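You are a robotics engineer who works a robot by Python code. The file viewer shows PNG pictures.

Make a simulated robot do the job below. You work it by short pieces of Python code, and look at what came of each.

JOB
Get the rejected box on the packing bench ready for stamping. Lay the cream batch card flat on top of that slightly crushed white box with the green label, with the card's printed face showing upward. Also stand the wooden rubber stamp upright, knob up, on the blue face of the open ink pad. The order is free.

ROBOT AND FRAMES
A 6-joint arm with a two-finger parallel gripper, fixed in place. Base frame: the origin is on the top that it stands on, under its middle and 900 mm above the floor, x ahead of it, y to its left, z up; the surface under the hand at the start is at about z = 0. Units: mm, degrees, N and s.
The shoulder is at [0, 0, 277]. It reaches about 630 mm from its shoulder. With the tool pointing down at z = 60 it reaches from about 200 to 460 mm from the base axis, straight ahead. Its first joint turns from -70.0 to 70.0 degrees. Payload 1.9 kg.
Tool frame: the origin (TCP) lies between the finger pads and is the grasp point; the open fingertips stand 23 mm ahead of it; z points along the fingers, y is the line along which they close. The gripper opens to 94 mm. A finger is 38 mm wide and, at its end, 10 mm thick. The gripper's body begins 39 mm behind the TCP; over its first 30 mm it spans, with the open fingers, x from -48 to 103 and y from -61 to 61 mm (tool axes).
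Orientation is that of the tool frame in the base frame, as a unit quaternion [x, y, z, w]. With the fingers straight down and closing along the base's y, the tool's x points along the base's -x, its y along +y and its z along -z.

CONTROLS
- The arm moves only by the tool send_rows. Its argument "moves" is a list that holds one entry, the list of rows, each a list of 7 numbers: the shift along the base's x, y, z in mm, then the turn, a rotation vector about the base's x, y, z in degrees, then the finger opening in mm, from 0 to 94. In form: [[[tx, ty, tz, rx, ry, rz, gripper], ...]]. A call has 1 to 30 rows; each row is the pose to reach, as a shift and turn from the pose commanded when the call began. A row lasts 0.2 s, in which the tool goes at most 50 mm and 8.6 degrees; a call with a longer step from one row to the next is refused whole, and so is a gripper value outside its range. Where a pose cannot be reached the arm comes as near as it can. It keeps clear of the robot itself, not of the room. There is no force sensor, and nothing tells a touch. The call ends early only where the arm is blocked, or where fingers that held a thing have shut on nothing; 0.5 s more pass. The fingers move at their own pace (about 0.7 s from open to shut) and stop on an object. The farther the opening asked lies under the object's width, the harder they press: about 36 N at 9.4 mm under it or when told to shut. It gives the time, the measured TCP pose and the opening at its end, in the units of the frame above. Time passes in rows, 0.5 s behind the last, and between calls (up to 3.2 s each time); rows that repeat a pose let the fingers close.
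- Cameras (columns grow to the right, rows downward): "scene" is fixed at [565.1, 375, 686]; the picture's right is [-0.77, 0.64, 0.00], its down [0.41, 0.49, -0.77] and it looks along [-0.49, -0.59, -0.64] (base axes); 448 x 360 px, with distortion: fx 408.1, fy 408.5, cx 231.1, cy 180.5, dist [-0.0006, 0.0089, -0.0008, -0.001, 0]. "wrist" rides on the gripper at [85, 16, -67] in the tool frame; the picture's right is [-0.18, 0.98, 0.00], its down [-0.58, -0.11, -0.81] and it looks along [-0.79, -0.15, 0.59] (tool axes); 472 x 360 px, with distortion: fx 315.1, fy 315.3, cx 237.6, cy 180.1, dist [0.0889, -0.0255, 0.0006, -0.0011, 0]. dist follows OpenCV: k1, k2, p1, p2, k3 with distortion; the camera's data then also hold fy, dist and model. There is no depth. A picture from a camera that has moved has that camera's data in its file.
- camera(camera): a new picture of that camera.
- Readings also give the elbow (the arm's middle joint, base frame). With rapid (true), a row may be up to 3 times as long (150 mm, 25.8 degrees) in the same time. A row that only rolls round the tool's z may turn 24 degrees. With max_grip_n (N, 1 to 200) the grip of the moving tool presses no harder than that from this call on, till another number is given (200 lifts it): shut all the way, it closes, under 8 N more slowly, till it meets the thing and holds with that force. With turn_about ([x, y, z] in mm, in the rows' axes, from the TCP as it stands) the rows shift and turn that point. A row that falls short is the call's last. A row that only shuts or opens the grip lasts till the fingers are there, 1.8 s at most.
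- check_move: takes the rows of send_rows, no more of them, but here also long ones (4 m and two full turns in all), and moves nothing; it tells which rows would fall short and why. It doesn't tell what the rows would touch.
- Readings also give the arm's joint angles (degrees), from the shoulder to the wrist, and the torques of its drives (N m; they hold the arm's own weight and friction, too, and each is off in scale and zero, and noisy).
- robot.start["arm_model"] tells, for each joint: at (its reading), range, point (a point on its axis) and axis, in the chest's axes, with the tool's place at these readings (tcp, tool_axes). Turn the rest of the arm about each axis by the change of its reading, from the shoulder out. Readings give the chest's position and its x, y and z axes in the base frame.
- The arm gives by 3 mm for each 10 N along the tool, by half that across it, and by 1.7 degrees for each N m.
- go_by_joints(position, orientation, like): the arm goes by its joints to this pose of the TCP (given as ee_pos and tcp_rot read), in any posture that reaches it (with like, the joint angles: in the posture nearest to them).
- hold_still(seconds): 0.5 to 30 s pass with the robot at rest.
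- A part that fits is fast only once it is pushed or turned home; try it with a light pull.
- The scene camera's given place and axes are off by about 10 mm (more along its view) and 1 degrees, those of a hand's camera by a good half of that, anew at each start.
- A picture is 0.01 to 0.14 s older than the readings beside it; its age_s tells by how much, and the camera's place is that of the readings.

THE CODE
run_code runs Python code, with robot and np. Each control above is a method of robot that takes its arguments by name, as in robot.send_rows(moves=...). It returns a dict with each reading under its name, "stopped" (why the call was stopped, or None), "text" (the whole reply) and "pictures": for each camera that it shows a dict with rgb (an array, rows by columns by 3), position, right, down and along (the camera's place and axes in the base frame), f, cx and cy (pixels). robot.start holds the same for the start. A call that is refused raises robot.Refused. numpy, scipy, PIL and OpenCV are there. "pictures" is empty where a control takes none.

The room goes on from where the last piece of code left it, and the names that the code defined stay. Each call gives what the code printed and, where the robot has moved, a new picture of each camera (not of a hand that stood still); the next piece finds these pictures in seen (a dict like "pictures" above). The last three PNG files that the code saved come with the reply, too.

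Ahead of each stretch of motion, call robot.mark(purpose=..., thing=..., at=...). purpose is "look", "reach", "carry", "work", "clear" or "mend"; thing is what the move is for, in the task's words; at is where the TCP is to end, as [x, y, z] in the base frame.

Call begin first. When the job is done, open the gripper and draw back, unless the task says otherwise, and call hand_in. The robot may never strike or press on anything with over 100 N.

Request:
begin()

```text
The code runs in /workdir/runs/start0.
time: 0.0
ee_pos: [175.5, -228.6, 278.5]
tcp_rot: [0.0, 1.0, -0.001, 0.0]
width: 93.7
joint angles: [52.5, 16.5, 0.0, 100.8, -20.6, 73.8, -73.0]
joint torques: [0.19, -5.56, -0.33, -2.97, -0.09, 0.05, 0.07]
elbow: [57.9, -75.3, 517.3]
chest position: [0.5, -0.7, 276.6]
chest axes: [[1.0, 0.0002, 0.0], [-0.0002, 1.0, 0.0], [0.0, 0.0, 1.0]]
at 0 s; pictures: scene, wrist
```

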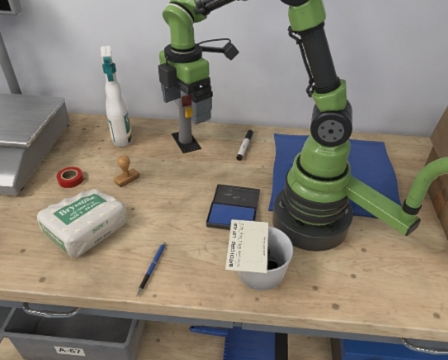

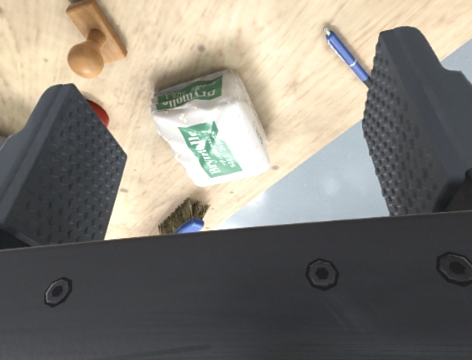

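```python
import cv2, json
from PIL import Image
st=robot.start
print(st.keys())
print(st['arm_model'])
for k,p in st['pictures'].items():
    print(k,{a:b for a,b in p.items() if a!='rgb'})
def up(p,name,box=None,s=3):
    im=Image.fromarray(p['rgb'])
    if box: im=im.crop(box)
    im=im.resize((im.width*s,im.height*s),Image.BICUBIC); im.save(name)
up(st['pictures']['scene'],'s.png')
up(st['pictures']['wrist'],'w.png')
```

```text
dict_keys(['stopped', 'text', 'time', 'ee_pos', 'tcp_rot', 'width', 'joint angles', 'joint torques', 'elbow', 'chest position', 'chest axes', 'pictures', 'arm_model'])
{'at': [52.53, 16.5, 0.0, 100.79, -20.64, 73.79, -73.05], 'range': [[-68.0, 68.0], [-84.0, 118.0], [0.0, 0.0], [2.0, 147.0], [-164.0, 164.0], [-164.0, 164.0], [-172.0, 172.0]], 'point': [[0.0, 0.0, -107.0], [0.0, 0.0, 0.0], [13.3, -17.4, 74.1], [58.7, -76.6, 240.1], [100.5, -131.1, 232.0], [174.9, -228.2, 169.0], [174.9, -228.3, 109.0]], 'axis': [[0.0, 0.0, -1.0], [0.7937, 0.6083, 0.0], [0.0, 0.0, 0.0], [0.7937, 0.6083, 0.0], [0.5406, -0.7054, -0.4584], [0.8284, 0.2512, -0.5006], [-0.0001, -0.0015, -1.0]], 'slides': [False, False, False, False, False, False, False], 'tcp': [174.9, -228.5, 2.0], 'tool_axes': [[-1.0, 0.0006, 0.0001], [0.0006, 1.0, -0.0015], [-0.0001, -0.0015, -1.0]]}
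scene {'position': array([565.1, 375. , 686. ]), 'right': array([-0.7685,  0.6398,  0.    ]), 'down': array([ 0.4096,  0.492 , -0.7682]), 'along': array([-0.4915, -0.5904, -0.6402]), 'f': 408.1, 'cx': 231.1, 'cy': 180.5, 'fy': 408.5, 'dist': array([-0.0006,  0.0089, -0.0008, -0.001 ,  0.    ]), 'model': 'radial', 'age_s': 0.06}
wrist {'position': array([  90.7, -212.6,  346.2]), 'right': array([ 0.1849,  0.9827, -0.0021]), 'down': array([ 0.5815, -0.1077,  0.8063]), 'along': array([ 0.7922, -0.1503, -0.5914]), 'f': 315.1, 'cx': 237.6, 'cy': 180.1, 'fy': 315.3, 'dist': array([ 0.0889, -0.0255,  0.0006, -0.0011,  0.    ]), 'model': 'radial', 'age_s': 0.022}
at 0 s; pictures: s.png, w.png
```

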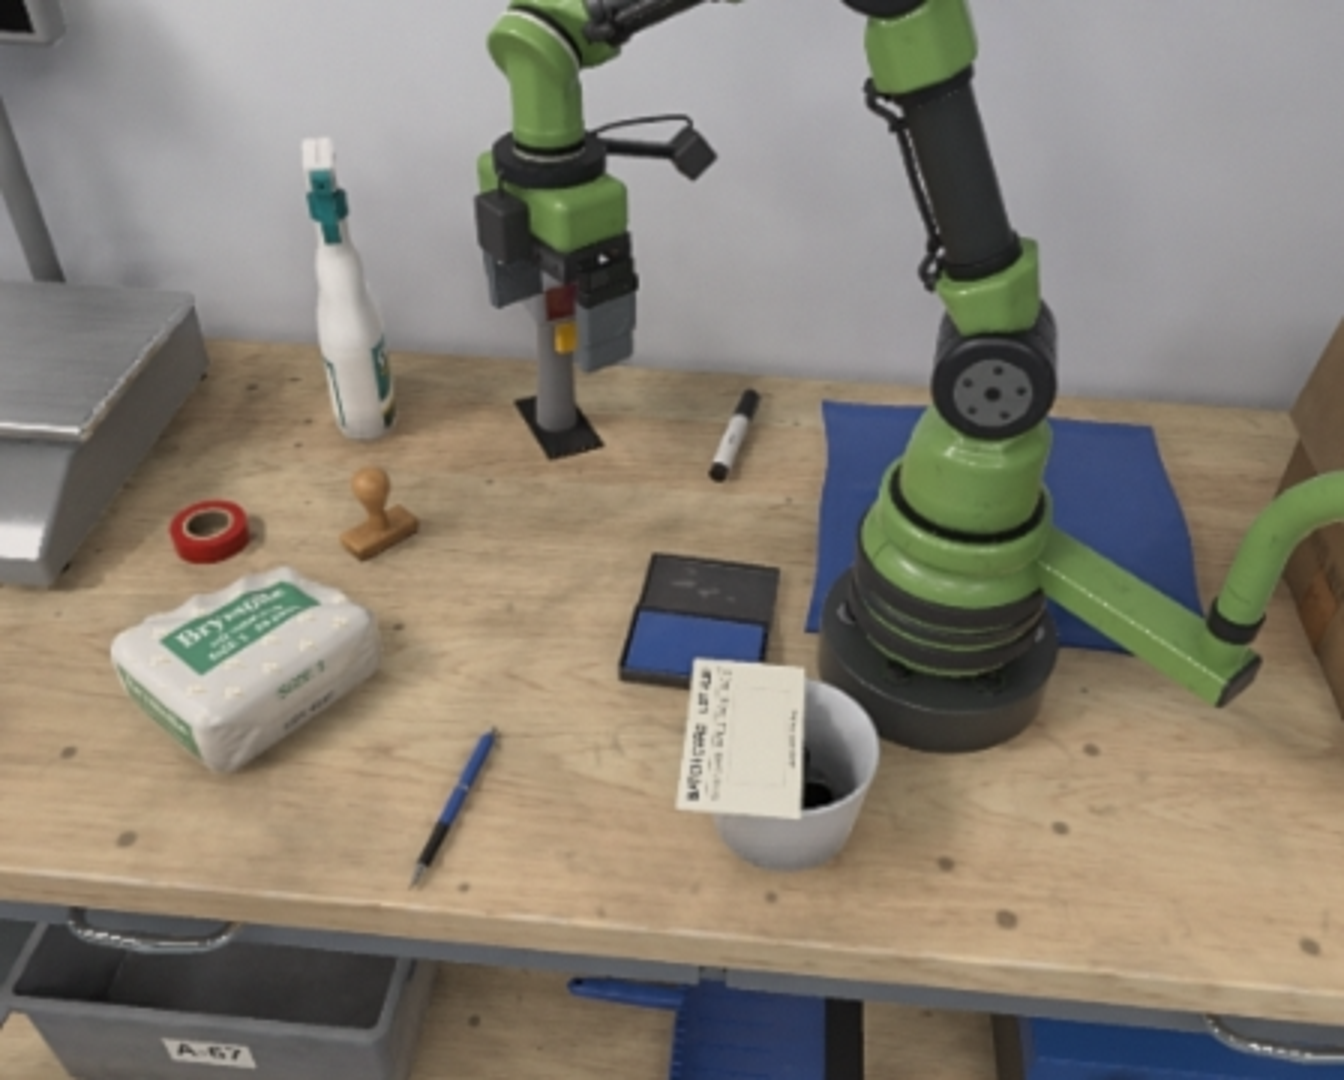

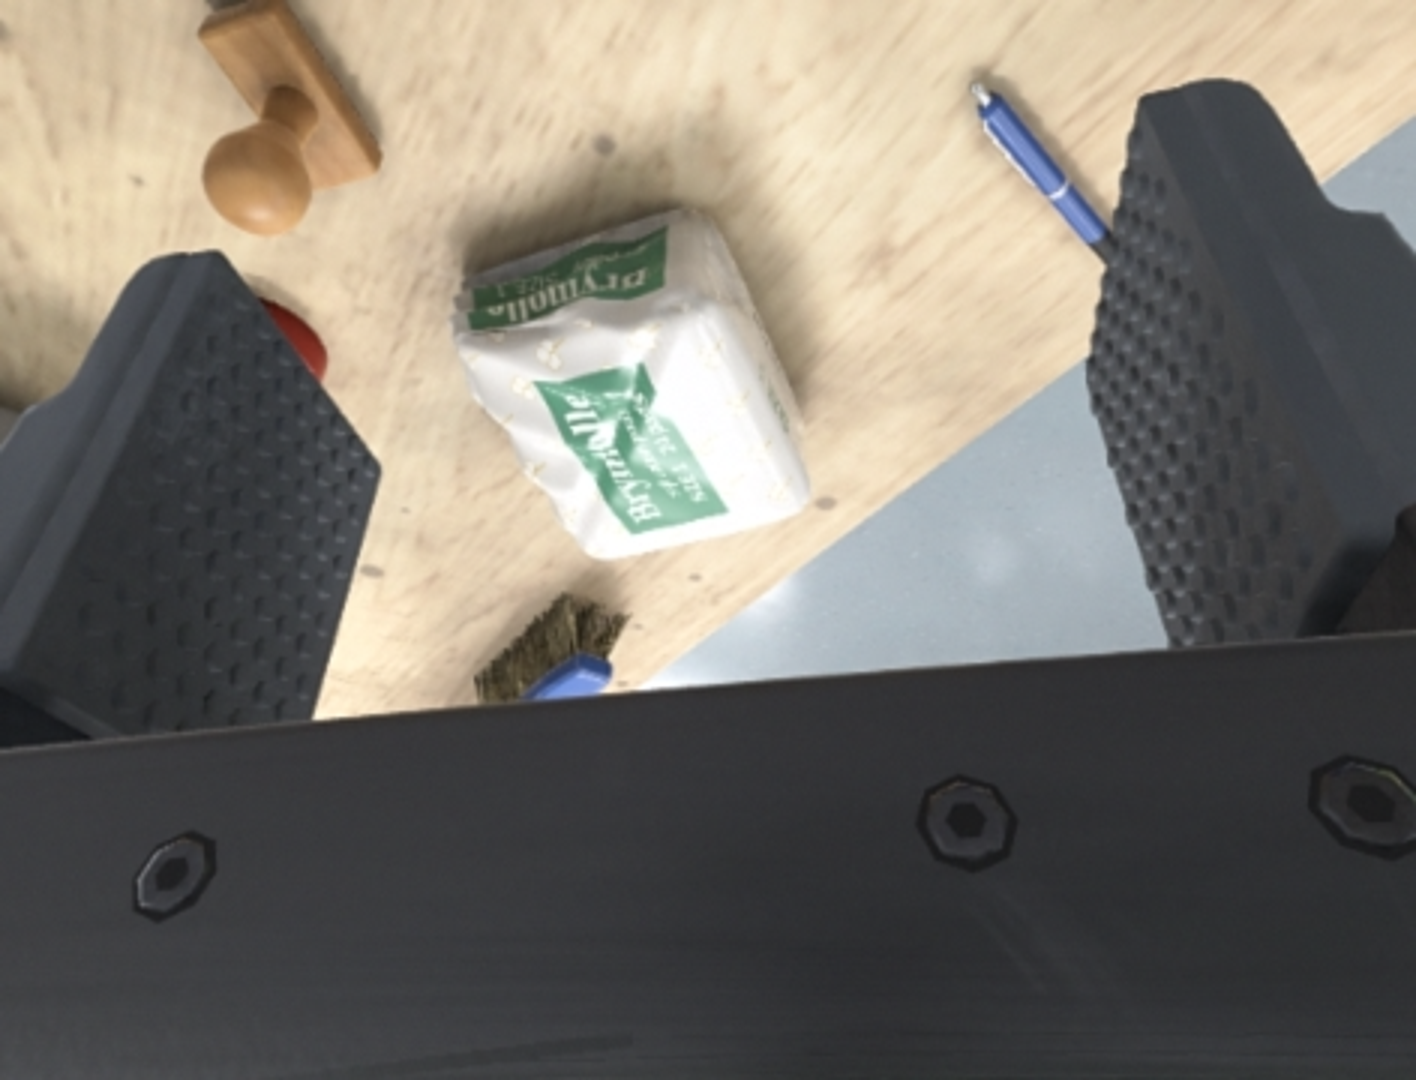

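```python
from scipy.spatial.transform import Rotation as Rot
def K(p): return np.array([[p['f'],0,p['cx']],[0,p['fy'],p['cy']],[0,0,1.]])
def Rc(p): return np.array([p['right'],p['down'],p['along']])
def ray(p,u,v):
    x=cv2.undistortPoints(np.array([[[u,v]]],float),K(p),np.array(p['dist'],float))[0,0]
    d=Rc(p).T@np.array([x[0],x[1],1]); return d/np.linalg.norm(d)
def onz(p,u,v,z=0):
    d=ray(p,u,v); o=np.array(p['position']); return o+d*(z-o[2])/d[2]
def proj(p,X):
    X=np.atleast_2d(np.array(X,float)); Xc=(X-p['position'])@Rc(p).T
    return cv2.projectPoints(Xc,np.zeros(3),np.zeros(3),K(p),np.array(p['dist'],float))[0][:,0]
def tri(obs):
    A=np.zeros((3,3));b=np.zeros(3)
    for p,u,v in obs:
        d=ray(p,u,v);M=np.eye(3)-np.outer(d,d);A+=M;b+=M@p['position']
    X=np.linalg.solve(A,b)
    return X,[np.round(proj(p,X)[0]-[u,v],1) for p,u,v in obs]
np.set_printoptions(precision=1,suppress=True)
S=st['pictures']['scene'];W=st['pictures']['wrist']
def q(u,v,s=3): return ((u+.5)/s-.5,(v+.5)/s-.5)
print(proj(S,[W['position'],st['ee_pos'],[0,0,0],[0,0,277]])*3)
print('knob',tri([(S,*q(371,485)),(W,*q(257,180))]))
print('pen end',tri([(S,*q(493,730)),(W,*q(978,88))]))
print('knot',tri([(S,*q(127,838)),(W,*q(825,503))]))
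print('knot',tri([(S,*q(68,752)),(W,*q(695,577))]))
for n,a,b in [('lab1',(160,641),(632,534)),('lab2',(200,677),(727,512)),('lab3',(320,603),(645,362)),('lab4',(283,581),(534,381))]:
    print(n,tri([(S,*q(*a)),(W,*q(*b))]))
for n,a in dict(pad1=(622,672),pad2=(640,608),pad3=(768,622),cupb=(790,868)).items():
    print(n,onz(S,*q(*a),0),onz(S,*q(*a),10))
for z in (80,100,120):
    print(z,[onz(S,*q(*a),z) for a in [(695,659),(804,667),(801,818),(677,808)]])
def grid(p,name,box,s=8,step=10):
    im=np.array(Image.fromarray(p['rgb']).crop(box).resize(((box[2]-box[0])*s,(box[3]-box[1])*s),Image.BICUBIC))
    for u in range((box[0]//step+1)*step,box[2],step):
        x=int((u-box[0]+.5)*s); cv2.line(im,(x,0),(x,8),(255,0,0),1); cv2.putText(im,str(u),(x-12,20),0,.4,(255,0,0),1)
    for v in range((box[1]//step+1)*step,box[3],step):
        y=int((v-box[1]+.5)*s); cv2.line(im,(0,y),(8,y),(255,0,0),1); cv2.putText(im,str(v),(10,y+4),0,.4,(255,0,0),1)
    Image.fromarray(im).save(name)
grid(S,'a.png',(195,175,310,300))
grid(S,'b.png',(30,140,150,265))
```

```text
[[ 675.7  199.6]
 [ 561.8  323.9]
 [ 946.7  686.4]
 [1005.8  377.6]]
knob (array([ 251.1, -402.1,   71.6]), [array([3.9, 3.3]), array([-6.9, 10.6])])
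pen end (array([ 292.5, -162.1,   18.2]), [array([4.8, 1.2]), array([-6.8,  9.4])])
knot (array([ 529.5, -237.5,   11.4]), [array([5.4, 3.4]), array([-4.1,  5.8])])
knot (array([ 538.9, -312.3,   41.6]), [array([2.4, 2. ]), array([-2. ,  2.9])])
lab1 (array([ 455. , -329.5,   75.4]), [array([4.3, 3.8]), array([-4.5,  6.6])])
lab2 (array([ 446.7, -280.2,   74.5]), [array([4.5, 3.4]), array([-4.5,  6.4])])
lab3 (array([ 348.3, -296.6,   73.3]), [array([4.7, 3.3]), array([-5.8,  8.6])])
lab4 (array([ 356.8, -346.3,   65.3]), [array([4.1, 3.3]), array([-5.2,  7.6])])
pad1 [ 182.  -172.9    0. ] [ 187.6 -164.9   10. ]
pad2 [ 126.5 -221.6    0. ] [ 132.9 -212.9   10. ]
pad3 [  56.9 -141.9    0. ] [  64.3 -134.4   10. ]
cupb [205.4  42.3   0. ] [210.6  47.1  10. ]
80 [array([180.2, -86.6,  80. ]), array([127.4, -32.5,  80. ]), array([217.5,  59.1,  80. ]), array([270.7,   4.8,  80. ])]
100 [array([192.9, -71.3, 100. ]), array([141.9, -19.1, 100. ]), array([228.9,  69.5, 100. ]), array([280.4,  17. , 100. ])]
120 [array([205.6, -56.1, 120. ]), array([156.3,  -5.6, 120. ]), array([240.4,  79.9, 120. ]), array([290.1,  29.3, 120. ])]
at 0 s; pictures: a.png, b.png
```

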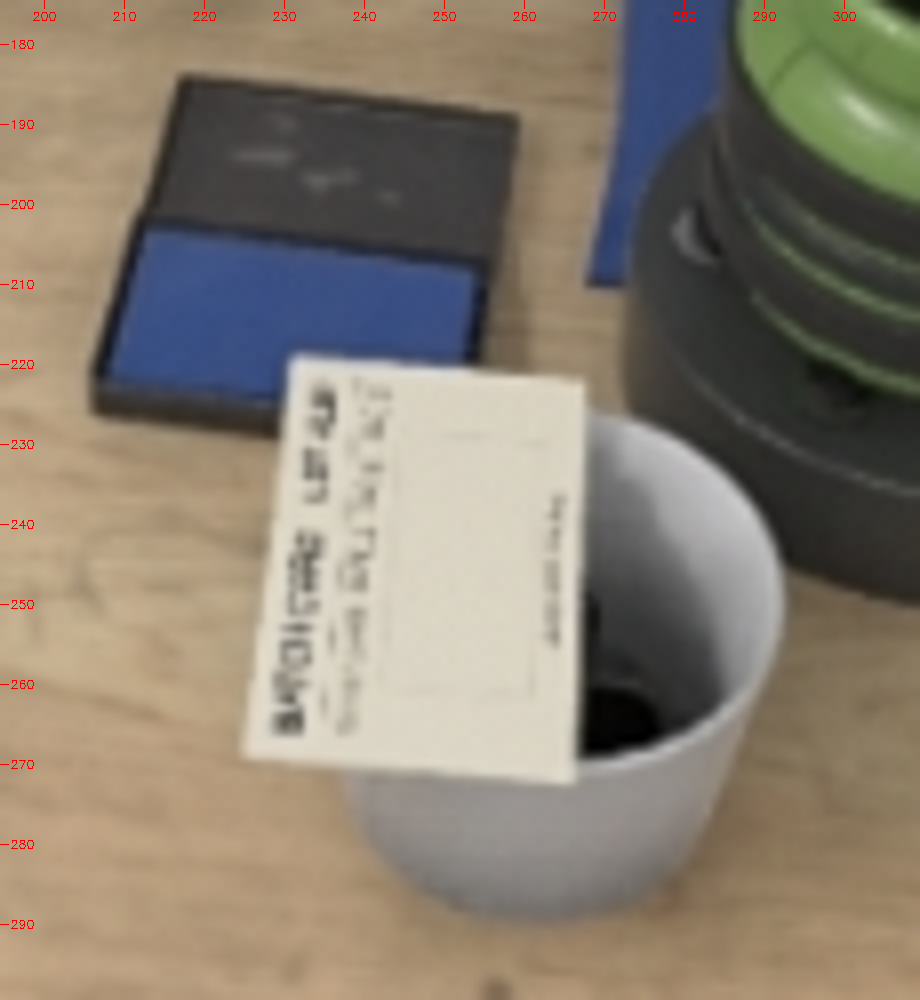

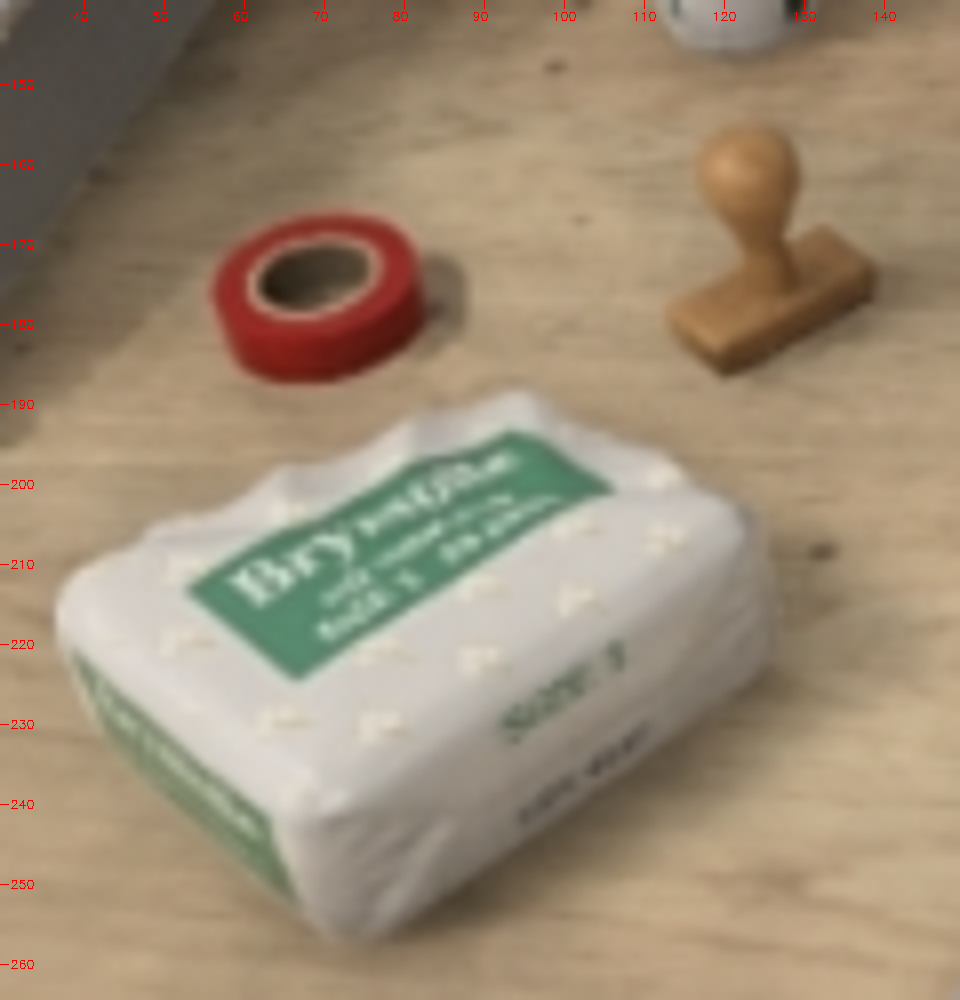

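```python
from scipy.optimize import least_squares
am=st['arm_model'];CH=np.array(st['chest position'])
def fk(qs,full=False):
    R=np.eye(3);t=np.zeros(3);pts=[]
    for i in range(7):
        a=np.array(am['axis'][i]);p=np.array(am['point'][i])
        pts.append(R@p+t+CH)
        if np.linalg.norm(a)<.5: continue
        Ri=Rot.from_rotvec(a/np.linalg.norm(a)*np.radians(qs[i]-am['at'][i])).as_matrix()
        t=R@(p-Ri@p)+t;R=R@Ri
    P=R@np.array(am['tcp'])+t+CH;RR=R@np.array(am['tool_axes']).T
    return (P,RR,pts) if full else (P,RR)
idx=[0,1,3,4,5,6];rg=np.array(am['range'])[idx]
def ik(P,R,q0):
    def f(x):
        qq=np.zeros(7);qq[idx]=x;p,r=fk(qq)
        return np.r_[p-P,Rot.from_matrix(r@R.T).as_rotvec()*200]
    r=least_squares(f,np.clip(np.array(q0)[idx],rg[:,0]+.01,rg[:,1]-.01),bounds=(rg[:,0],rg[:,1]))
    qq=np.zeros(7);qq[idx]=r.x;return qq,round(np.linalg.norm(r.fun),1)
R0=np.diag([-1.,1,-1])
def ori(psi,lean=0,az=None):
    if az is None: az=psi
    a=np.radians(az)
    return Rot.from_rotvec(np.radians(lean)*np.array([np.sin(a),-np.cos(a),0])).as_matrix()@Rot.from_euler('z',psi,degrees=True).as_matrix()@R0
print(ori(0,20)[:,2]*100)
for n,a,z in [('c1',(200,35),14),('c2',(381,163),14),('knob',(257,180),58),('neck',(290,110),14)]:
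    print(n,onz(W,*q(*a),z))
for n,a in dict(bottle=(367,420),post=(558,425),stamp=(380,537),tape=(210,545),scale1=(205,375),scale2=(55,585)).items(): print(n,onz(S,*q(*a),0))
grid(W,'a.png',(40,0,200,170),6)
grid(S,'b.png',(140,20,260,160),7)
grid(S,'c.png',(255,90,375,260),6)
```

```text
[ 34.2   0.  -94. ]
c1 [ 221.8 -413.4   14. ]
c2 [ 274.4 -376.2   14. ]
knob [ 249.2 -397.6   58. ]
neck [ 250.1 -398.3   14. ]
bottle [ 166.8 -611.5    0. ]
post [  26.  -483.1    0. ]
stamp [ 246.  -440.2    0. ]
tape [ 365.2 -525.     0. ]
scale1 [ 256.7 -794.4    0. ]
scale2 [ 486.2 -557.5    0. ]
at 0 s; pictures: a.png, b.png, c.png
```

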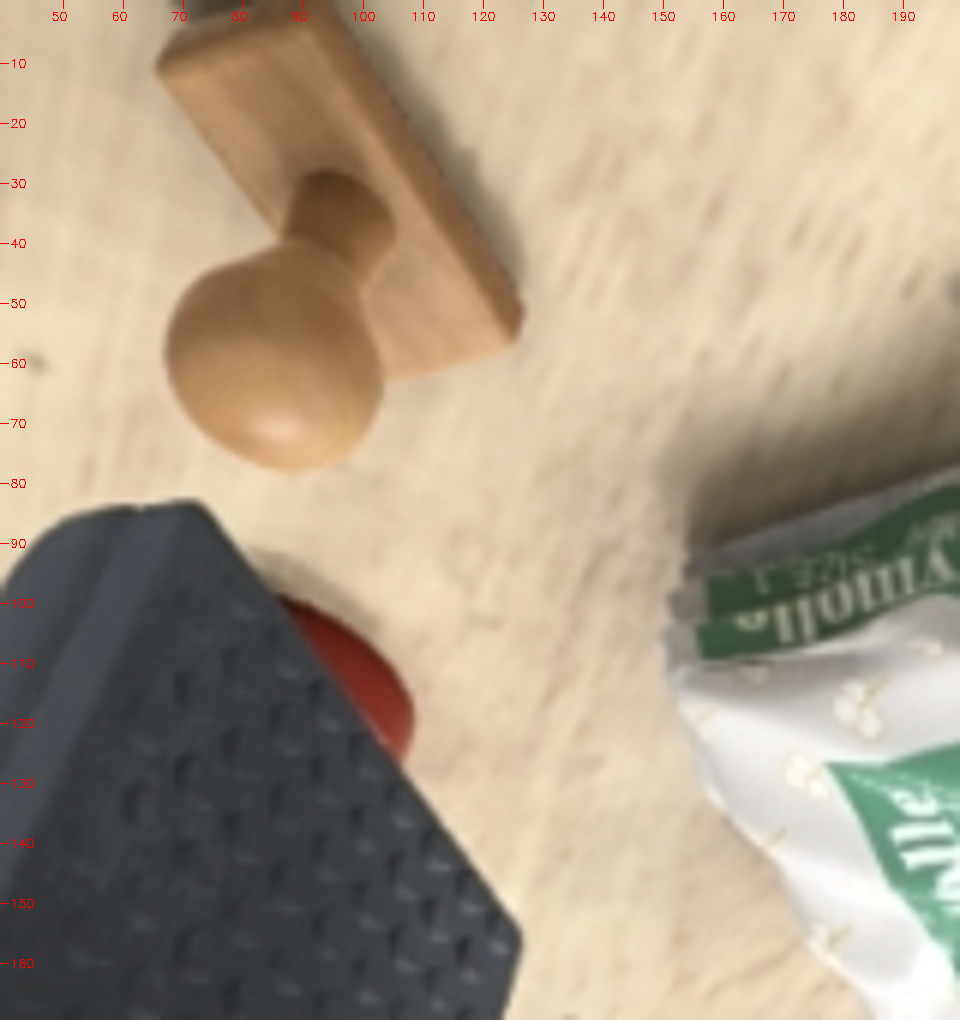

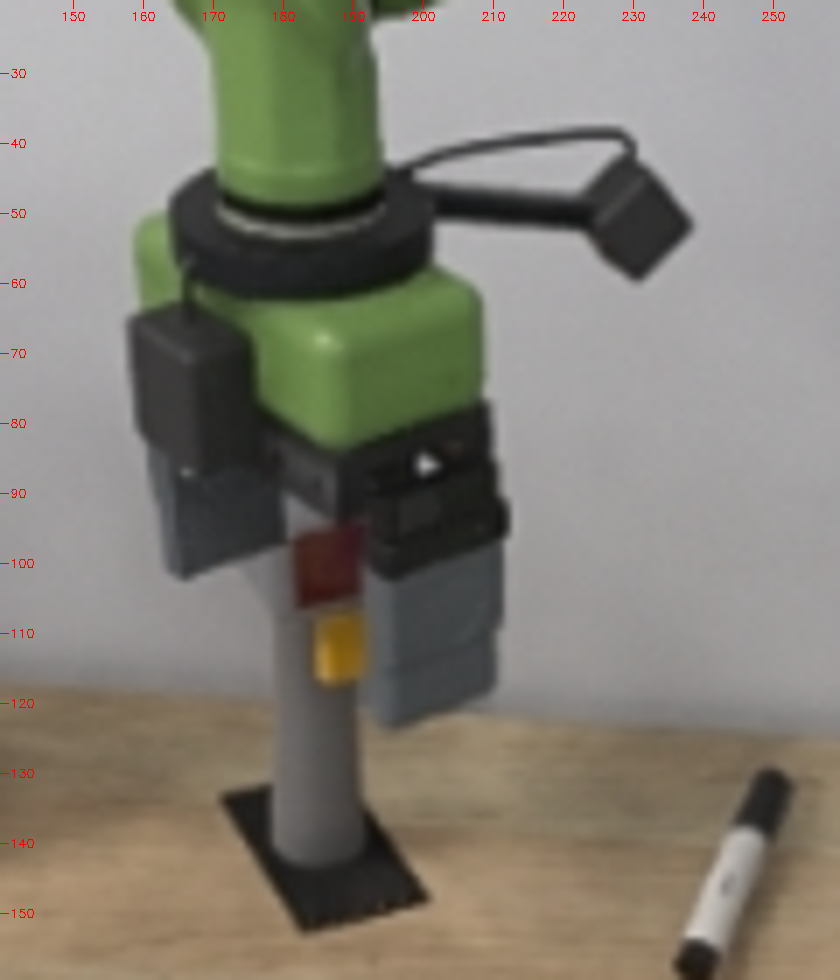

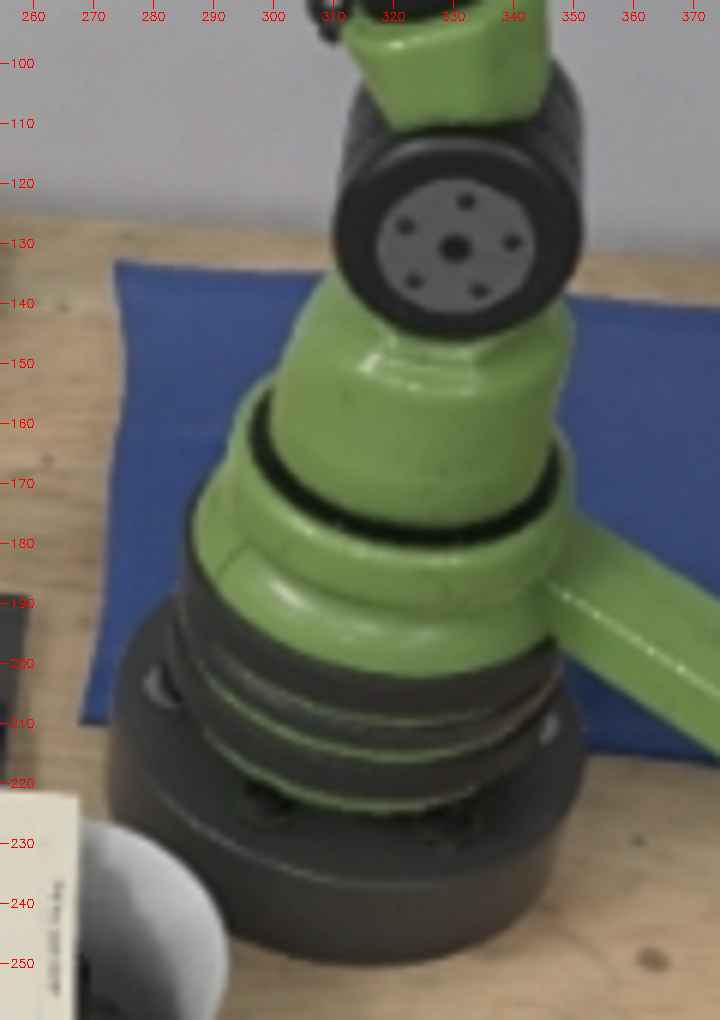

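```python
def corr(p,x,kind):
    c=x[:6] if kind=='s' else x[6:12]
    U,_,Vt=np.linalg.svd(Rc(p));R=U@Vt
    R2=Rot.from_rotvec(np.radians(c[:3])).as_matrix()@R
    o=dict(p);o['position']=p['position']+R.T@c[3:];o['right'],o['down'],o['along']=R2
    return o
PICS={'S':(S,'s'),'W0':(W,'w')}
def tool2base(rd,v): return np.array(rd['ee_pos'])+Rot.from_quat(rd['tcp_rot']).apply(v)
# name: (obs, known z or None)
PTS={'knob':([('S',123,161),('W0',85.3,59)],None),
'pen':([('S',*q(493,730)),('W0',*q(978,88))],5),
'k1':([('S',*q(127,838)),('W0',*q(825,503))],0),
'k2':([('S',132.3,208.3),('W0',*q(603,145))],0),
'l1':([('S',53,213.2),('W0',*q(632,534))],None),
'l2':([('S',66.5,224.6),('W0',*q(727,512))],None),
'l3':([('S',106.5,200.8),('W0',*q(645,362))],None),
'l4':([('S',94,193.2),('W0',*q(534,381))],None)}
KNOWN=[('S',tool2base(st,[-19,57,23]),195.5,123.7,1.2),('S',tool2base(st,[19,57,23]),210.3,118.3,1.2),('S',tool2base(st,[-19,-47,23]),165.5,102.3,1.2)]
def BA(verbose=True):
    names=list(PTS)
    X0=[]
    for n in names:
        o,z=PTS[n];X0+=list(tri([(PICS[k][0],u,v) for k,u,v in o])[0])
    x0=np.r_[np.zeros(12),80,40,45,170,40,X0]
    def f(x,rep=False):
        C={k:corr(p,x,kd) for k,(p,kd) in PICS.items()}
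        r=list(x[:12]/np.array([.8,.8,.8,8,8,12,.5,.5,.5,4,4,6]))
        rb,hb,rr,hr,sh=x[12:17];r.append((hr-170)/5)
        for u,v in [(300,247.5),(315,250.3),(330,248.5),(340,243.5)]: r.append((np.linalg.norm(onz(C['S'],u,v,0)[:2])-rb)/2)
        for u,v in [(291,230),(305,235.3),(320,236.5),(335,233),(346,226),(352,212),(273.5,204)]: r.append((np.linalg.norm(onz(C['S'],u,v,hb)[:2])-rb)/2)
        for u,v in [(297.5,161),(304,172.5),(325,179),(340,176),(347,167)]: r.append((np.linalg.norm(onz(C['S'],u,v,hr)[:2])-rr)/2)
        r+=list((proj(C['S'],CH+sh*np.array([.7937,.6083,0]))[0]-[330.3,130.8])/.7)
        for k,X,u,v,s in KNOWN: r+=list((proj(C[k],X)[0]-[u,v])/s)
        if rep: print('res',np.array(r[12:]))
        for i,n in enumerate(names):
            X=x[17+3*i:20+3*i];o,z=PTS[n];e=[]
            for k,u,v in o: e+=list((proj(C[k],X)[0]-[u,v])/(.6 if k=='S' else 1.2))
            if z is not None: e.append((X[2]-z)/1.)
            if rep: print(n,X,np.array(e))
            r+=e
        return np.array(r)
    s=least_squares(f,x0,loss='soft_l1',f_scale=2)
    if verbose: print(np.round(s.x[:17],2).tolist());f(s.x,True)
    return s.x
XC=BA()
Sc=corr(S,XC,'s');Wc=corr(W,XC,'w')
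cardpx=[(230.7,218.7),(267.6,222),(266.5,272.3),(224.7,269)]
for z in (80,90,100,110):
    c=np.array([onz(Sc,*a,z) for a in cardpx]);print(z,c.mean(0),np.linalg.norm(c-np.roll(c,1,0),axis=1))
print([onz(Sc,*a,12) for a in [(212.7,202.7),(254.2,207.7),(207.8,221.3)]])
print([onz(Sc,*a,16) for a in [(113,178),(120,183.2),(139,172.8),(132.8,167.8)]])
print([onz(Wc,*a,16) for a in [(65.5,11),(86,38.5),(90,3),(125.5,57),(104,63)]])
```

```text
[0.9, -0.87, 0.84, -4.8, 4.61, -8.74, 0.23, -0.18, 0.0, 1.44, 3.69, 7.41, 87.56, 44.09, 50.34, 171.13, 39.84]
res [ 0.2 -0.4  0.   0.3  0.5  1.1  0.7 -0.3 -1.4 -1.2  0.2  0.3 -0.2  0.5
 -0.2 -0.3  0.3 -0.7 -0.  -0.9  0.6 -0.2 -0.3 -0.6  0.3]
knob [ 257.9 -396.1   58.8] [ 0.3  0.3 -0.2  0.3]
pen [ 301.2 -152.3    4.7] [ 0.2 -0.2  0.1  0.3 -0.3]
k1 [ 539.2 -228.5    0.1] [ 0.   0.1 -0.2 -0.   0.1]
k2 [ 299.5 -293.8   -0.1] [ 0.1 -0.1  0.   0.1 -0.1]
l1 [ 462.9 -321.2   65.1] [-0.2 -0.2  0.2 -0.3]
l2 [ 454.3 -272.    65.1] [-0.1 -0.1  0.1 -0.2]
l3 [ 356.6 -289.    61.5] [ 0.2  0.1 -0.2  0.2]
l4 [ 364.5 -338.6   54. ] [-0.3 -0.3  0.3 -0.4]
80 [207.8   9.5  80. ] [127.6  76.1 125.9  76.3]
90 [213.9  15.6  90. ] [125.5  74.8 123.8  75. ]
100 [219.9  21.7 100. ] [123.4  73.6 121.7  73.8]
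110 [225.9  27.8 110. ] [121.3  72.3 119.7  72.5]
[array([ 146.4, -179.6,   12. ]), array([  80.3, -105. ,   12. ]), array([ 192.5, -138.5,   12. ])]
[array([ 289.7, -403.5,   16. ]), array([ 285.6, -374.8,   16. ]), array([ 228.3, -381.1,   16. ]), array([ 230.5, -408.7,   16. ])]
[array([ 230.4, -411.6,   16. ]), array([ 259.4, -408.2,   16. ]), array([ 227.2, -383.5,   16. ]), array([ 286.2, -377.1,   16. ]), array([ 289.3, -404.9,   16. ])]
at 0 s; pictures: none, as the robot has not moved
```

```python
rim=[(270,226.2),(280,230.5),(288,238),(292.3,249),(290,259.5),(283,266.5),(275,269.8),(268,270.8)]
bot=[(244,282),(250,287),(260,289.6),(270,288.5),(277,285),(281.5,279)]
def circ(P):
    P=np.array(P)[:,:2];A=np.c_[2*P,np.ones(len(P))];s=np.linalg.lstsq(A,(P**2).sum(1),rcond=None)[0]
    return s[:2],round(np.sqrt(s[2]+s[:2]@s[:2]),1)
print('bottom',circ([onz(Sc,*a,0) for a in bot]))
for z in (70,80,90,100,110): print(z,circ([onz(Sc,*a,z) for a in rim]))
q0=st['joint angles']
for n,P,R in [('pre',[252,-375,135],ori(-40,12,-100)),('stamp',[258,-395,62],ori(-40,12,-100)),('lift',[254,-385,110],ori(-40,12,-100)),('prepad',[136,-122,110],ori(-95,12,-155)),('pad',[136,-122,74],ori(-95,12,-155)),('precard',[235,35,170],ori(-135,21)),('card',[215,17,102],ori(-135,21)),('box',[395,-296,88],ori(5,21)),('box hi',[390,-290,130],ori(5,21))]:
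    q0,e=ik(np.array(P),R,q0);print(n,q0,e)
```

```text
bottom (array([186.2,  32.7]), np.float64(44.9))
70 (array([183.3,  28. ]), np.float64(57.8))
80 (array([189.6,  33.7]), np.float64(56.9))
90 (array([195.9,  39.4]), np.float64(55.9))
100 (array([202.3,  45.1]), np.float64(55.0))
110 (array([208.6,  50.8]), np.float64(54.1))
pre [ 52.9  61.8   0.   57.8 -27.7  61.7 -23.4] 0.0
stamp [ 53.8  78.9   0.   40.2 -27.6  62.1 -24.6] 0.0
lift [ 53.4  67.7   0.   51.8 -27.6  61.7 -24. ] 0.0
prepad [ 32.6  34.7   0.  143.3 -54.   15.3 108.5] 0.0
pad [ 32.6  45.1   0.  142.2 -97.4  11.7 154.6] 0.0
precard [-15.7  31.9   0.  115.1 -29.2  61.1 143.9] 0.0
card [-13.1  42.8   0.  123.7 -30.1  38.5 157.1] 0.0
box [  41.9   77.4    0.    38.  -144.3  -60.3  138.8] 0.0
box hi [  41.8   68.3    0.    46.5 -144.3  -60.9  139.4] 0.0
at 0 s; pictures: none, as the robot has not moved
```

```python
from scipy.spatial.transform import Slerp
def follow(ws,q0,n=8,show=True):
    out=[]
    for (na,Pa,Ra),(nb,Pb,Rb) in zip(ws[:-1],ws[1:]):
        sl=Slerp([0,1],Rot.from_matrix([Ra,Rb]));m=999;em=0
        for t in np.linspace(0,1,n+1)[1:]:
            q0,e=ik(np.array(Pa)*(1-t)+np.array(Pb)*t,sl(t).as_matrix(),q0);m=min(m,abs(q0[5]));em=max(e,em)
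        if show: print('  ',nb,q0,em,round(m))
    return q0
for L,a,ps in [(12,-90,-40),(18,-95,-40),(20,-90,-40),(22,-95,-35)]:
    print(L,a)
    A=ori(ps,L,a);B=ori(ps-55,L,a-55)
    follow([('s',st['ee_pos'],R0),('stamp',[258,-395,62],A),('lift',[254,-385,110],A),('prepad',[136,-122,105],B),('pad',[136,-122,74],B),('up',[160,-110,150],B),('precard',[235,35,170],ori(-135,21)),('card',[215,17,100],ori(-135,21)),('lift',[225,17,150],ori(-135,21)),('boxhi',[390,-290,130],ori(5,21)),('box',[395,-296,88],ori(5,21))],st['joint angles'])
```

```text
12 -90
   stamp [ 54.4  77.3   0.   44.  -24.5  57.6 -24.3] 0.0 49
   lift [ 54.   66.5   0.   54.6 -24.7  57.8 -24.1] 0.0 57
   prepad [ 31.7  35.9   0.  144.8 -73.1  13.6 129.6] 0.0 14
   pad [  31.8   45.2    0.   143.7 -113.2   13.5  170.5] 0.0 13
   up [ 25.4  24.4   0.  139.5 -33.2  28.1  87. ] 0.0 13
   precard [-15.7  31.9   0.  115.1 -29.2  61.1 143.9] 0.0 30
   card [-13.1  43.3   0.  123.7 -30.2  38.  157.5] 0.0 38
   lift [-12.7  33.7   0.  120.4 -29.6  52.4 146.9] 0.0 40
   boxhi [ 41.7  68.3   0.   46.6   3.   60.8 -73.3] 0.0 17
   box [ 41.9  77.4   0.   38.    3.4  60.2 -73.6] 0.0 60
18 -95
   stamp [ 52.6  74.4   0.   52.3 -31.   48.  -12.6] 0.0 43
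   lift [ 52.2  64.2   0.   61.5 -31.1  49.4 -13. ] 0.0 48
   prepad [ 27.9  37.6   0.  141.5 -61.1  21.4 117.3] 0.0 21
   pad [ 27.9  46.4   0.  140.3 -83.2  17.9 142.2] 0.0 18
   up [ 22.2  26.9   0.  136.1 -37.4  36.3  89.4] 0.0 19
   precard [-15.7  31.9   0.  115.1 -29.2  61.1 143.9] 0.0 38
   card [-13.1  43.3   0.  123.7 -30.2  38.  157.5] 0.0 38
   lift [-12.7  33.7   0.  120.4 -29.6  52.4 146.9] 0.0 40
   boxhi [ 41.7  68.3   0.   46.6   3.   60.8 -73.3] 0.0 17
   box [ 41.9  77.4   0.   38.    3.4  60.2 -73.6] 0.0 60
20 -90
   stamp [ 52.6  72.7   0.   57.1 -31.5  41.6  -8. ] 0.0 39
   lift [ 52.2  62.7   0.   65.7 -31.5  43.4  -8.9] 0.0 42
   prepad [ 25.9  38.1   0.  141.8 -66.7  23.2 124. ] 0.0 23
   pad [ 25.9  46.9   0.  140.5 -87.   20.3 147. ] 0.0 20
   up [ 20.4  27.3   0.  136.4 -41.6  37.2  94.7] 0.0 21
   precard [-15.7  31.9   0.  115.1 -29.2  61.1 143.9] 0.0 39
   card [-13.1  43.3   0.  123.7 -30.2  38.  157.5] 0.0 38
   lift [-12.7  33.7   0.  120.4 -29.6  52.4 146.9] 0.0 40
   boxhi [ 41.7  68.3   0.   46.6   3.   60.8 -73.3] 0.0 17
   box [ 41.9  77.4   0.   38.    3.4  60.2 -73.6] 0.0 60
22 -95
   stamp [ 51.6  72.9   0.   57.4 -36.7  42.   -8.3] 0.0 39
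   lift [ 51.2  62.8   0.   66.  -36.5  43.7  -9.3] 0.0 42
   prepad [ 25.4  39.    0.  139.7 -59.5  26.4 110.5] 0.0 26
   pad [ 25.4  47.5   0.  138.3 -74.9  22.3 129.2] 0.0 22
   up [ 20.1  28.6   0.  134.3 -40.4  41.   86.5] 0.0 23
   precard [-15.7  31.9   0.  115.1 -29.2  61.1 143.9] 0.0 42
   card [-13.1  43.3   0.  123.7 -30.2  38.  157.5] 0.0 38
   lift [-12.7  33.7   0.  120.4 -29.6  52.4 146.9] 0.0 40
   boxhi [ 41.7  68.3   0.   46.6   3.   60.8 -73.3] 0.0 17
   box [ 41.9  77.4   0.   38.    3.4  60.2 -73.6] 0.0 60
at 0 s; pictures: none, as the robot has not moved
```

```python
from scipy.interpolate import PchipInterpolator
CMD={'P':np.array(st['ee_pos'],float),'R':Rot.from_quat(st['tcp_rot']).as_matrix(),'g':94.}
def rows_from(poses):
    return [[float(v) for v in np.r_[np.array(P)-CMD['P'],np.degrees(Rot.from_matrix(R@CMD['R'].T).as_rotvec()),g]] for P,R,g in poses]
def ease(n,a=.25):
    t=np.linspace(0,1,400);v=np.clip(np.minimum(t,1-t)/a,0.05,1);s=np.cumsum(v);s=(s-s[0])/(s[-1]-s[0])
    return np.interp(np.linspace(0,1,n+1)[1:],t,s)
def bez(C,t):
    C=np.array(C,float)
    while len(C)>1: C=C[:-1]*(1-t)+C[1:]*t
    return C[0]
def plan(P,R,g,n,ctrl=()):
    sl=Slerp([0,1],Rot.from_matrix([CMD['R'],R]))
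    return [(bez([CMD['P'],*ctrl,P],t),sl(min(t,1)).as_matrix(),CMD['g']+(g-CMD['g'])*min(t,1)) for t in ease(n)]
def steps(poses):
    Ps=np.array([CMD['P']]+[p[0] for p in poses]);Rs=Rot.from_matrix([CMD['R']]+[p[1] for p in poses])
    return np.linalg.norm(np.diff(Ps,axis=0),axis=1).max(),np.degrees((Rs[1:]*Rs[:-1].inv()).magnitude()).max()
def go(poses,**kw):
    r=robot.send_rows(moves=[rows_from(poses)],**kw)
    CMD['P'],CMD['R'],CMD['g']=np.array(poses[-1][0],float),poses[-1][1],poses[-1][2]
    print(r['text']);print('cmd',CMD['P'],'rot err',np.degrees((Rot.from_quat(r['tcp_rot'])*Rot.from_matrix(CMD['R']).inv()).as_rotvec()))
    return r
RS=ori(-88,18)
ps=plan([256,-350,120],RS,64,15,ctrl=[[240,-310,200]])
print(steps(ps));c=robot.check_move(moves=[rows_from(ps)]);print(c['text'])
```

```text
(np.float64(21.146875542194408), np.float64(7.9431002398038295))
every row is in reach
at 0 s; pictures: scene, wrist
```

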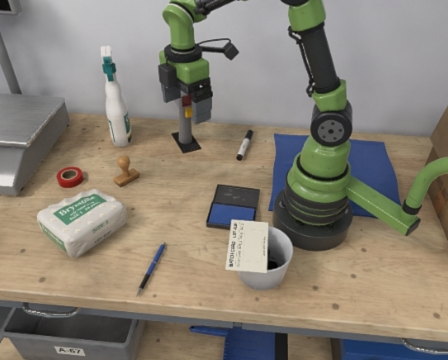

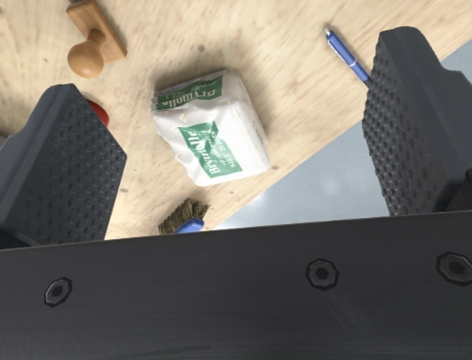

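```python
robot.mark(purpose='reach',thing='wooden rubber stamp',at=[258,-395,62])
r1=go(ps)
```

```text
time: 3.6
ee_pos: [254.7, -349.3, 121.4]
tcp_rot: [0.686, 0.711, -0.107, 0.114]
width: 64.0
joint angles: [49.8, 56.0, 0.0, 77.4, -29.7, 39.2, 43.2]
joint torques: [0.4, -8.77, -0.21, -3.07, -0.16, -0.15, 0.09]
elbow: [145.5, -170.4, 400.5]
joints allow a turn about the tool's z of: [130.0, -210.0]
chest position: [0.5, -0.7, 276.6]
chest axes: [[1.0, 0.0, 0.0], [0.0, 1.0, 0.0], [0.0, 0.0, 1.0]]
cmd [ 256. -350.  120.] rot err [ 0.  -0.2  0.1]
at 4 s; pictures: scene, wrist
```

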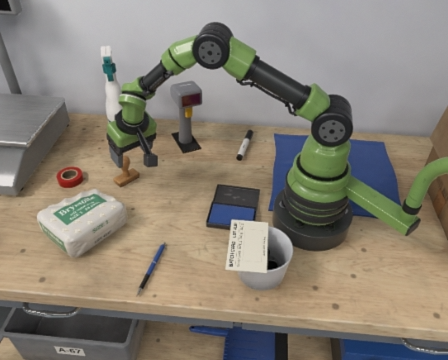

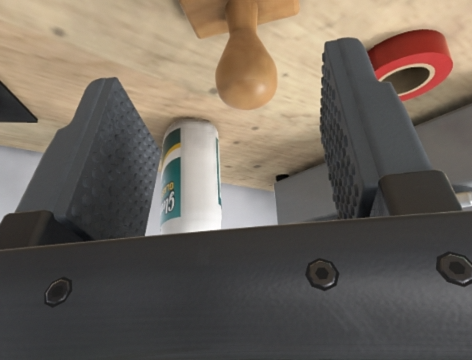

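```python
W1=seen['wrist'];S1=seen['scene'];PICS['W1']=(W1,'w')
W1c=corr(W1,XC,'w')
print(W1['position'],r1['pictures']['wrist']['position'],tool2base(r1,[85,16,-67]))
print(proj(W1c,[[257.9,-396.1,58.8],[230.4,-411,16],[289.3,-404.5,16]]))
print(proj(W1c,[tool2base(r1,v) for v in [[19,-32,23],[-19,-32,23],[19,32,23],[-19,32,23]]]))
print(proj(Wc,[tool2base(st,v) for v in [[19,-47,23],[-19,-47,23],[19,47,23],[-19,47,23]]]))
grid(W1,'a.png',(70,0,400,200),4,20)
grid(S1,'b.png',(90,80,190,200),8)
```

```text
Traceback (most recent call last):
  File "code9", line 4, in <module>
    print(W1['position'],r1['pictures']['wrist']['position'],tool2base(r1,[85,16,-67]))
                         ~~~~~~~~~~~~~~^^^^^^^^^
KeyError: 'wrist'
at 4 s; pictures: none, as the robot has not moved
```

```python
print(W1['position'],tool2base(r1,[85,16,-67]))
print(proj(W1c,[[257.9,-396.1,58.8],[230.4,-411,16],[289.3,-404.5,16]]))
print(proj(W1c,[tool2base(r1,v) for v in [[19,-32,23],[-19,-32,23],[19,32,23],[-19,32,23]]]))
print(proj(Wc,[tool2base(st,v) for v in [[19,-47,23],[-19,-47,23],[19,47,23],[-19,47,23]]]))
print(proj(W,[tool2base(st,v) for v in [[19,-47,23],[-19,-47,23],[19,47,23],[-19,47,23]]]))
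grid(W1,'a.png',(70,0,400,200),4,20)
grid(S1,'b.png',(90,80,190,200),8)
```

```text
[ 266.2 -249.5  159.3] [ 266.8 -247.3  159. ]
[[246.1  76.1]
 [198.8  36.8]
 [297.9  11.6]]
[[124.1  73.5]
 [167.7 151.1]
 [328.9  38.8]
 [323.5 131.1]]
[[ 82.9  83.4]
 [134.8 156.6]
 [379.5  33.5]
 [361.2 127.6]]
[[ 99.  101.9]
 [144.5 167.2]
 [374.   57.9]
 [358.6 140.8]]
at 4 s; pictures: a.png, b.png
```

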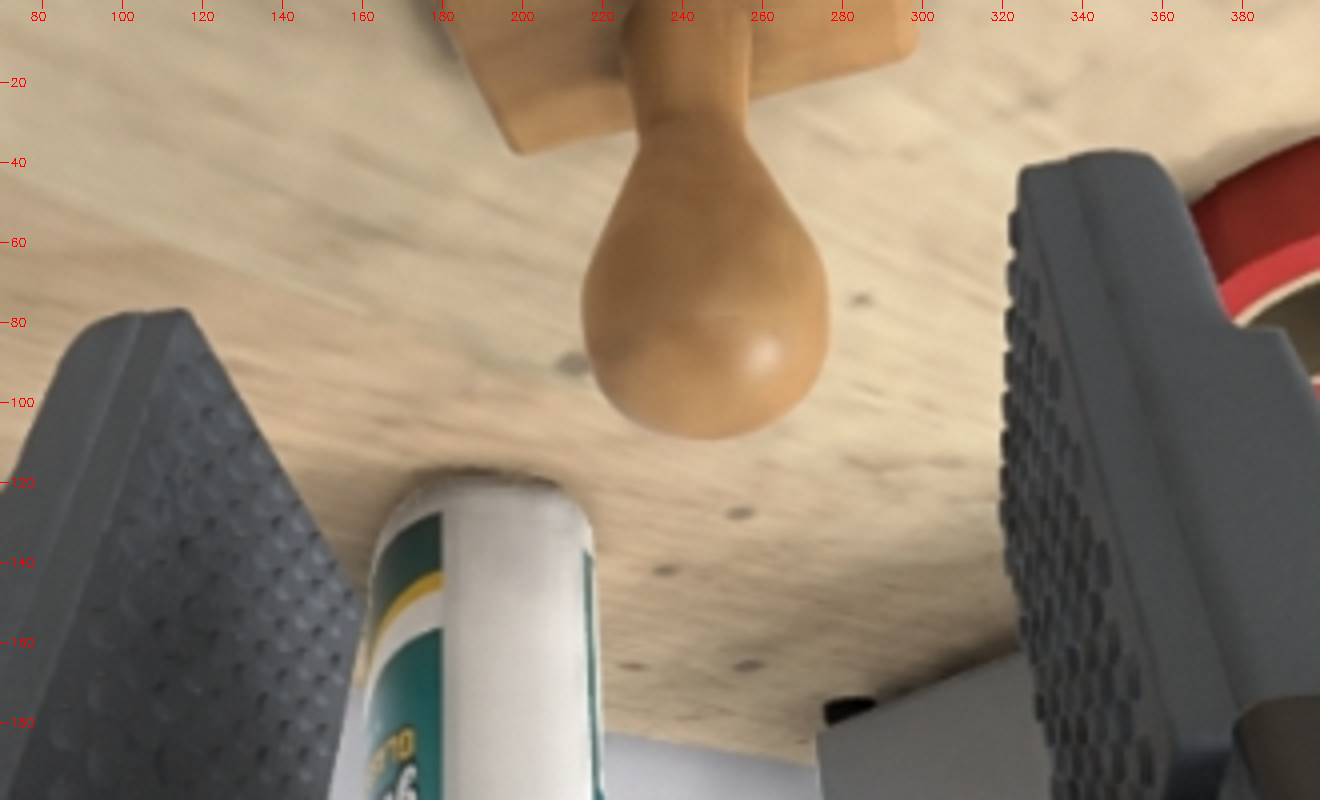

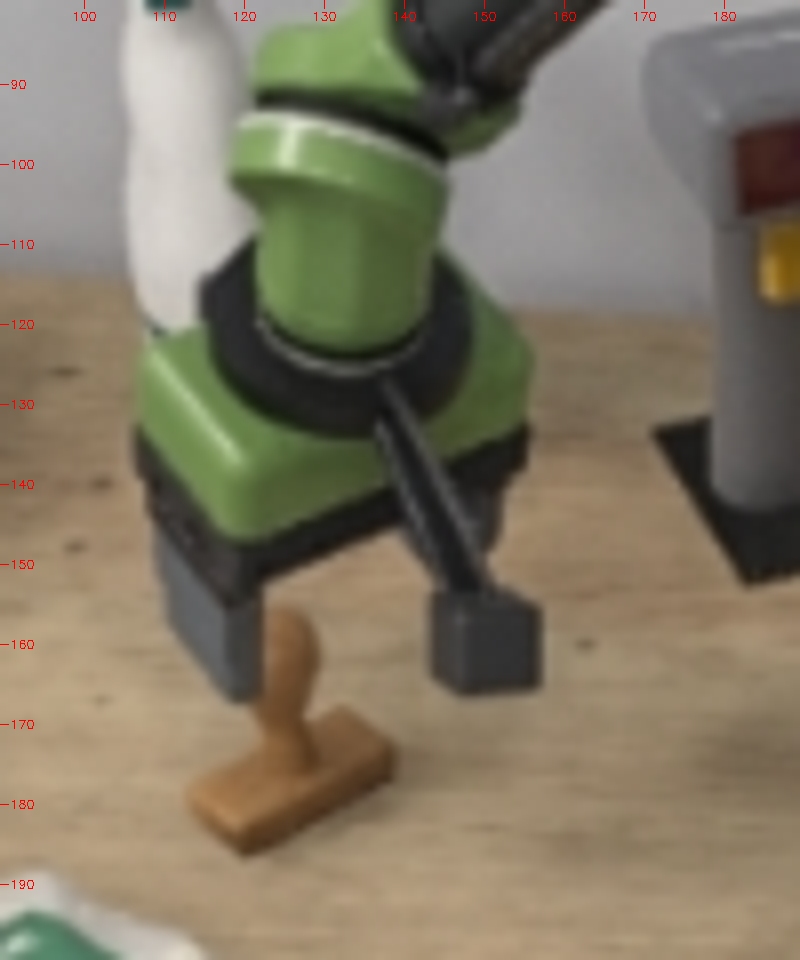

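```python
RcamT=Rc(W)@Rot.from_quat(st['tcp_rot']).as_matrix()   # camera axes in tool frame
PcamT=Rot.from_quat(st['tcp_rot']).inv().apply(W['position']-np.array(st['ee_pos']))
print(PcamT)
def rd_of(p):
    R=Rot.from_matrix(Rc(p).T@RcamT);return {'ee_pos':p['position']-R.apply(PcamT),'tcp_rot':R.as_quat()}
rd1=rd_of(W1);print(rd1)
PTS['knob'][0].append(('W1',245.8,78))
PTS['sa']=([('S',132.8,167.8),('W0',65.5,11),('W1',199,38.3)],None)
PTS['sb']=([('S',113,178),('W0',104,63),('W1',298,13.5)],None)
for v,u in zip([[19,-32,23],[-19,-32,23],[19,32,23],[-19,32,23]],[(116.5,76.5),(161,151),(323,42),(319.5,132)]): KNOWN.append(('W1',tool2base(rd1,v),*u,3))
for v,u in zip([[19,-47,23],[-19,-47,23],[19,47,23],[-19,47,23]],[(73.5,82.5),(126.5,155),(378.5,32),(361.5,126)]): KNOWN.append(('W0',tool2base(st,v),*u,3))
XC=BA();Sc=corr(S,XC,'s')
print([onz(Sc,*a,12) for a in [(212.7,202.7),(254.2,207.7),(207.8,221.3)]])
grid(S1,'a.png',(200,178,265,235),14,5)
```

```text
[ 84.8  15.9 -67.7]
{'ee_pos': array([ 254.1, -351.6,  121. ]), 'tcp_rot': array([ 0.7,  0.7, -0.1,  0.1])}
[0.63, -0.77, 0.74, -3.73, 8.39, -9.82, 0.32, 0.23, 0.34, 4.05, 3.12, 9.95, 87.46, 43.69, 50.4, 170.75, 40.76]
res [ 0.2 -0.3  0.1  0.3  0.4  1.1  0.7 -0.3 -1.5 -1.4  0.   0.6 -0.2  0.5
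 -0.2 -0.3  0.3 -0.9 -0.1 -0.8  0.7 -0.1 -0.2 -0.4  0.6  0.5 -0.4  0.7
  0.5 -0.2 -0.1 -0.2  0.5  0.2 -0.3  0.9  0.5 -0.2 -0.3 -0.5  0.7]
knob [ 258.7 -395.7   60.9] [ 0.4  0.5 -0.4  0.7 -0.1 -0.1]
pen [ 301.7 -153.8    4.7] [-0.1 -0.4  0.3  0.1 -0.3]
k1 [ 539.6 -230.    -0. ] [ 0.  -0.   0.   0.1 -0. ]
k2 [ 300.1 -294.9    0.2] [-0.1  0.3 -0.1 -0.1  0.2]
l1 [ 463.3 -322.1   65.5] [-0.1 -0.1  0.1 -0.1]
l2 [ 454.7 -273.1   65.2] [ 0.  0. -0.  0.]
l3 [ 356.9 -289.6   62.2] [ 0.3  0.3 -0.3  0.4]
l4 [ 364.9 -339.1   55. ] [-0.2 -0.2  0.2 -0.2]
sa [ 231.2 -411.4   17.9] [-0.8 -0.5  0.   0.  -0.3 -0.3]
sb [ 289.5 -405.1   17.9] [ 0.1 -0.5 -0.2 -0.1  0.2 -0.2]
[array([ 146.2, -180.9,   12. ]), array([  80.3, -106. ,   12. ]), array([ 192.6, -139.5,   12. ])]
at 4 s; pictures: a.png
```

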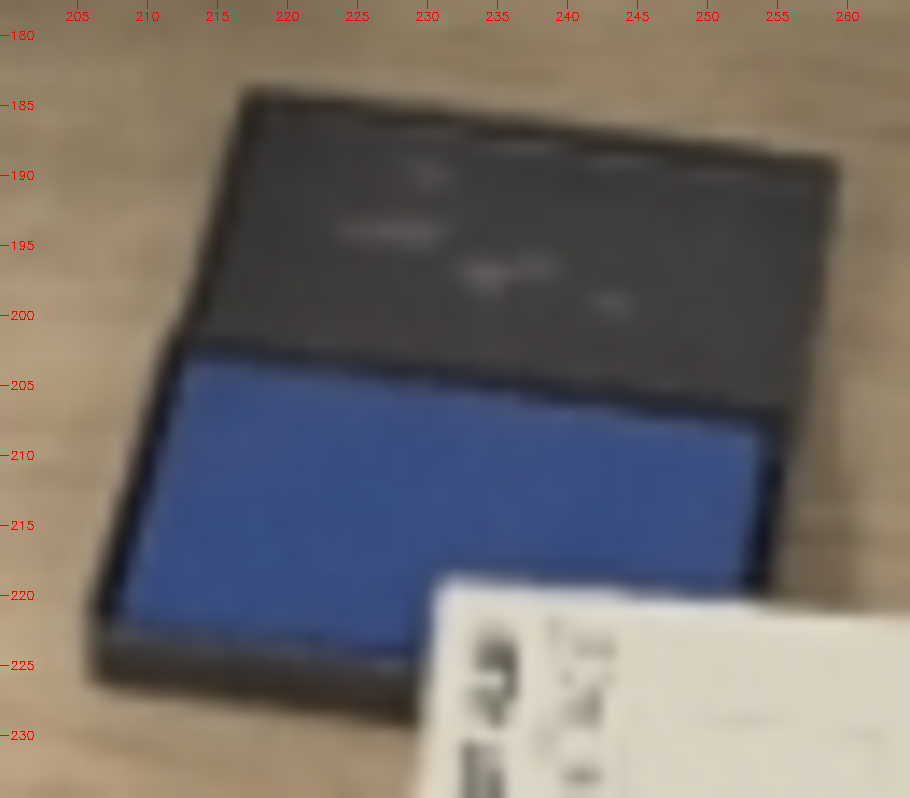

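```python
ps=plan([259.8,-395,61],RS,64,7,ctrl=[[259.5,-384,95]])
ps+=[(ps[-1][0],RS,64.)]
ps+=[(ps[-1][0],RS,0.)]
r2=go(ps,max_grip_n=22)
```

```text
time: 7.2
ee_pos: [258.4, -395.0, 61.4]
tcp_rot: [0.686, 0.711, -0.107, 0.114]
width: 30.1
joint angles: [53.3, 73.8, 0.0, 53.9, -27.7, 44.7, 34.5]
joint torques: [0.08, -9.54, -0.49, -3.08, -0.16, -0.13, 0.08]
elbow: [152.6, -204.4, 326.3]
joints allow a turn about the tool's z of: [130.0, -200.0]
chest position: [0.5, -0.7, 276.6]
chest axes: [[1.0, 0.0, 0.0], [0.0, 1.0, 0.0], [0.0, 0.0, 1.0]]
cmd [ 259.8 -395.    61. ] rot err [ 0.  -0.2  0.1]
at 7 s; pictures: scene, wrist
```

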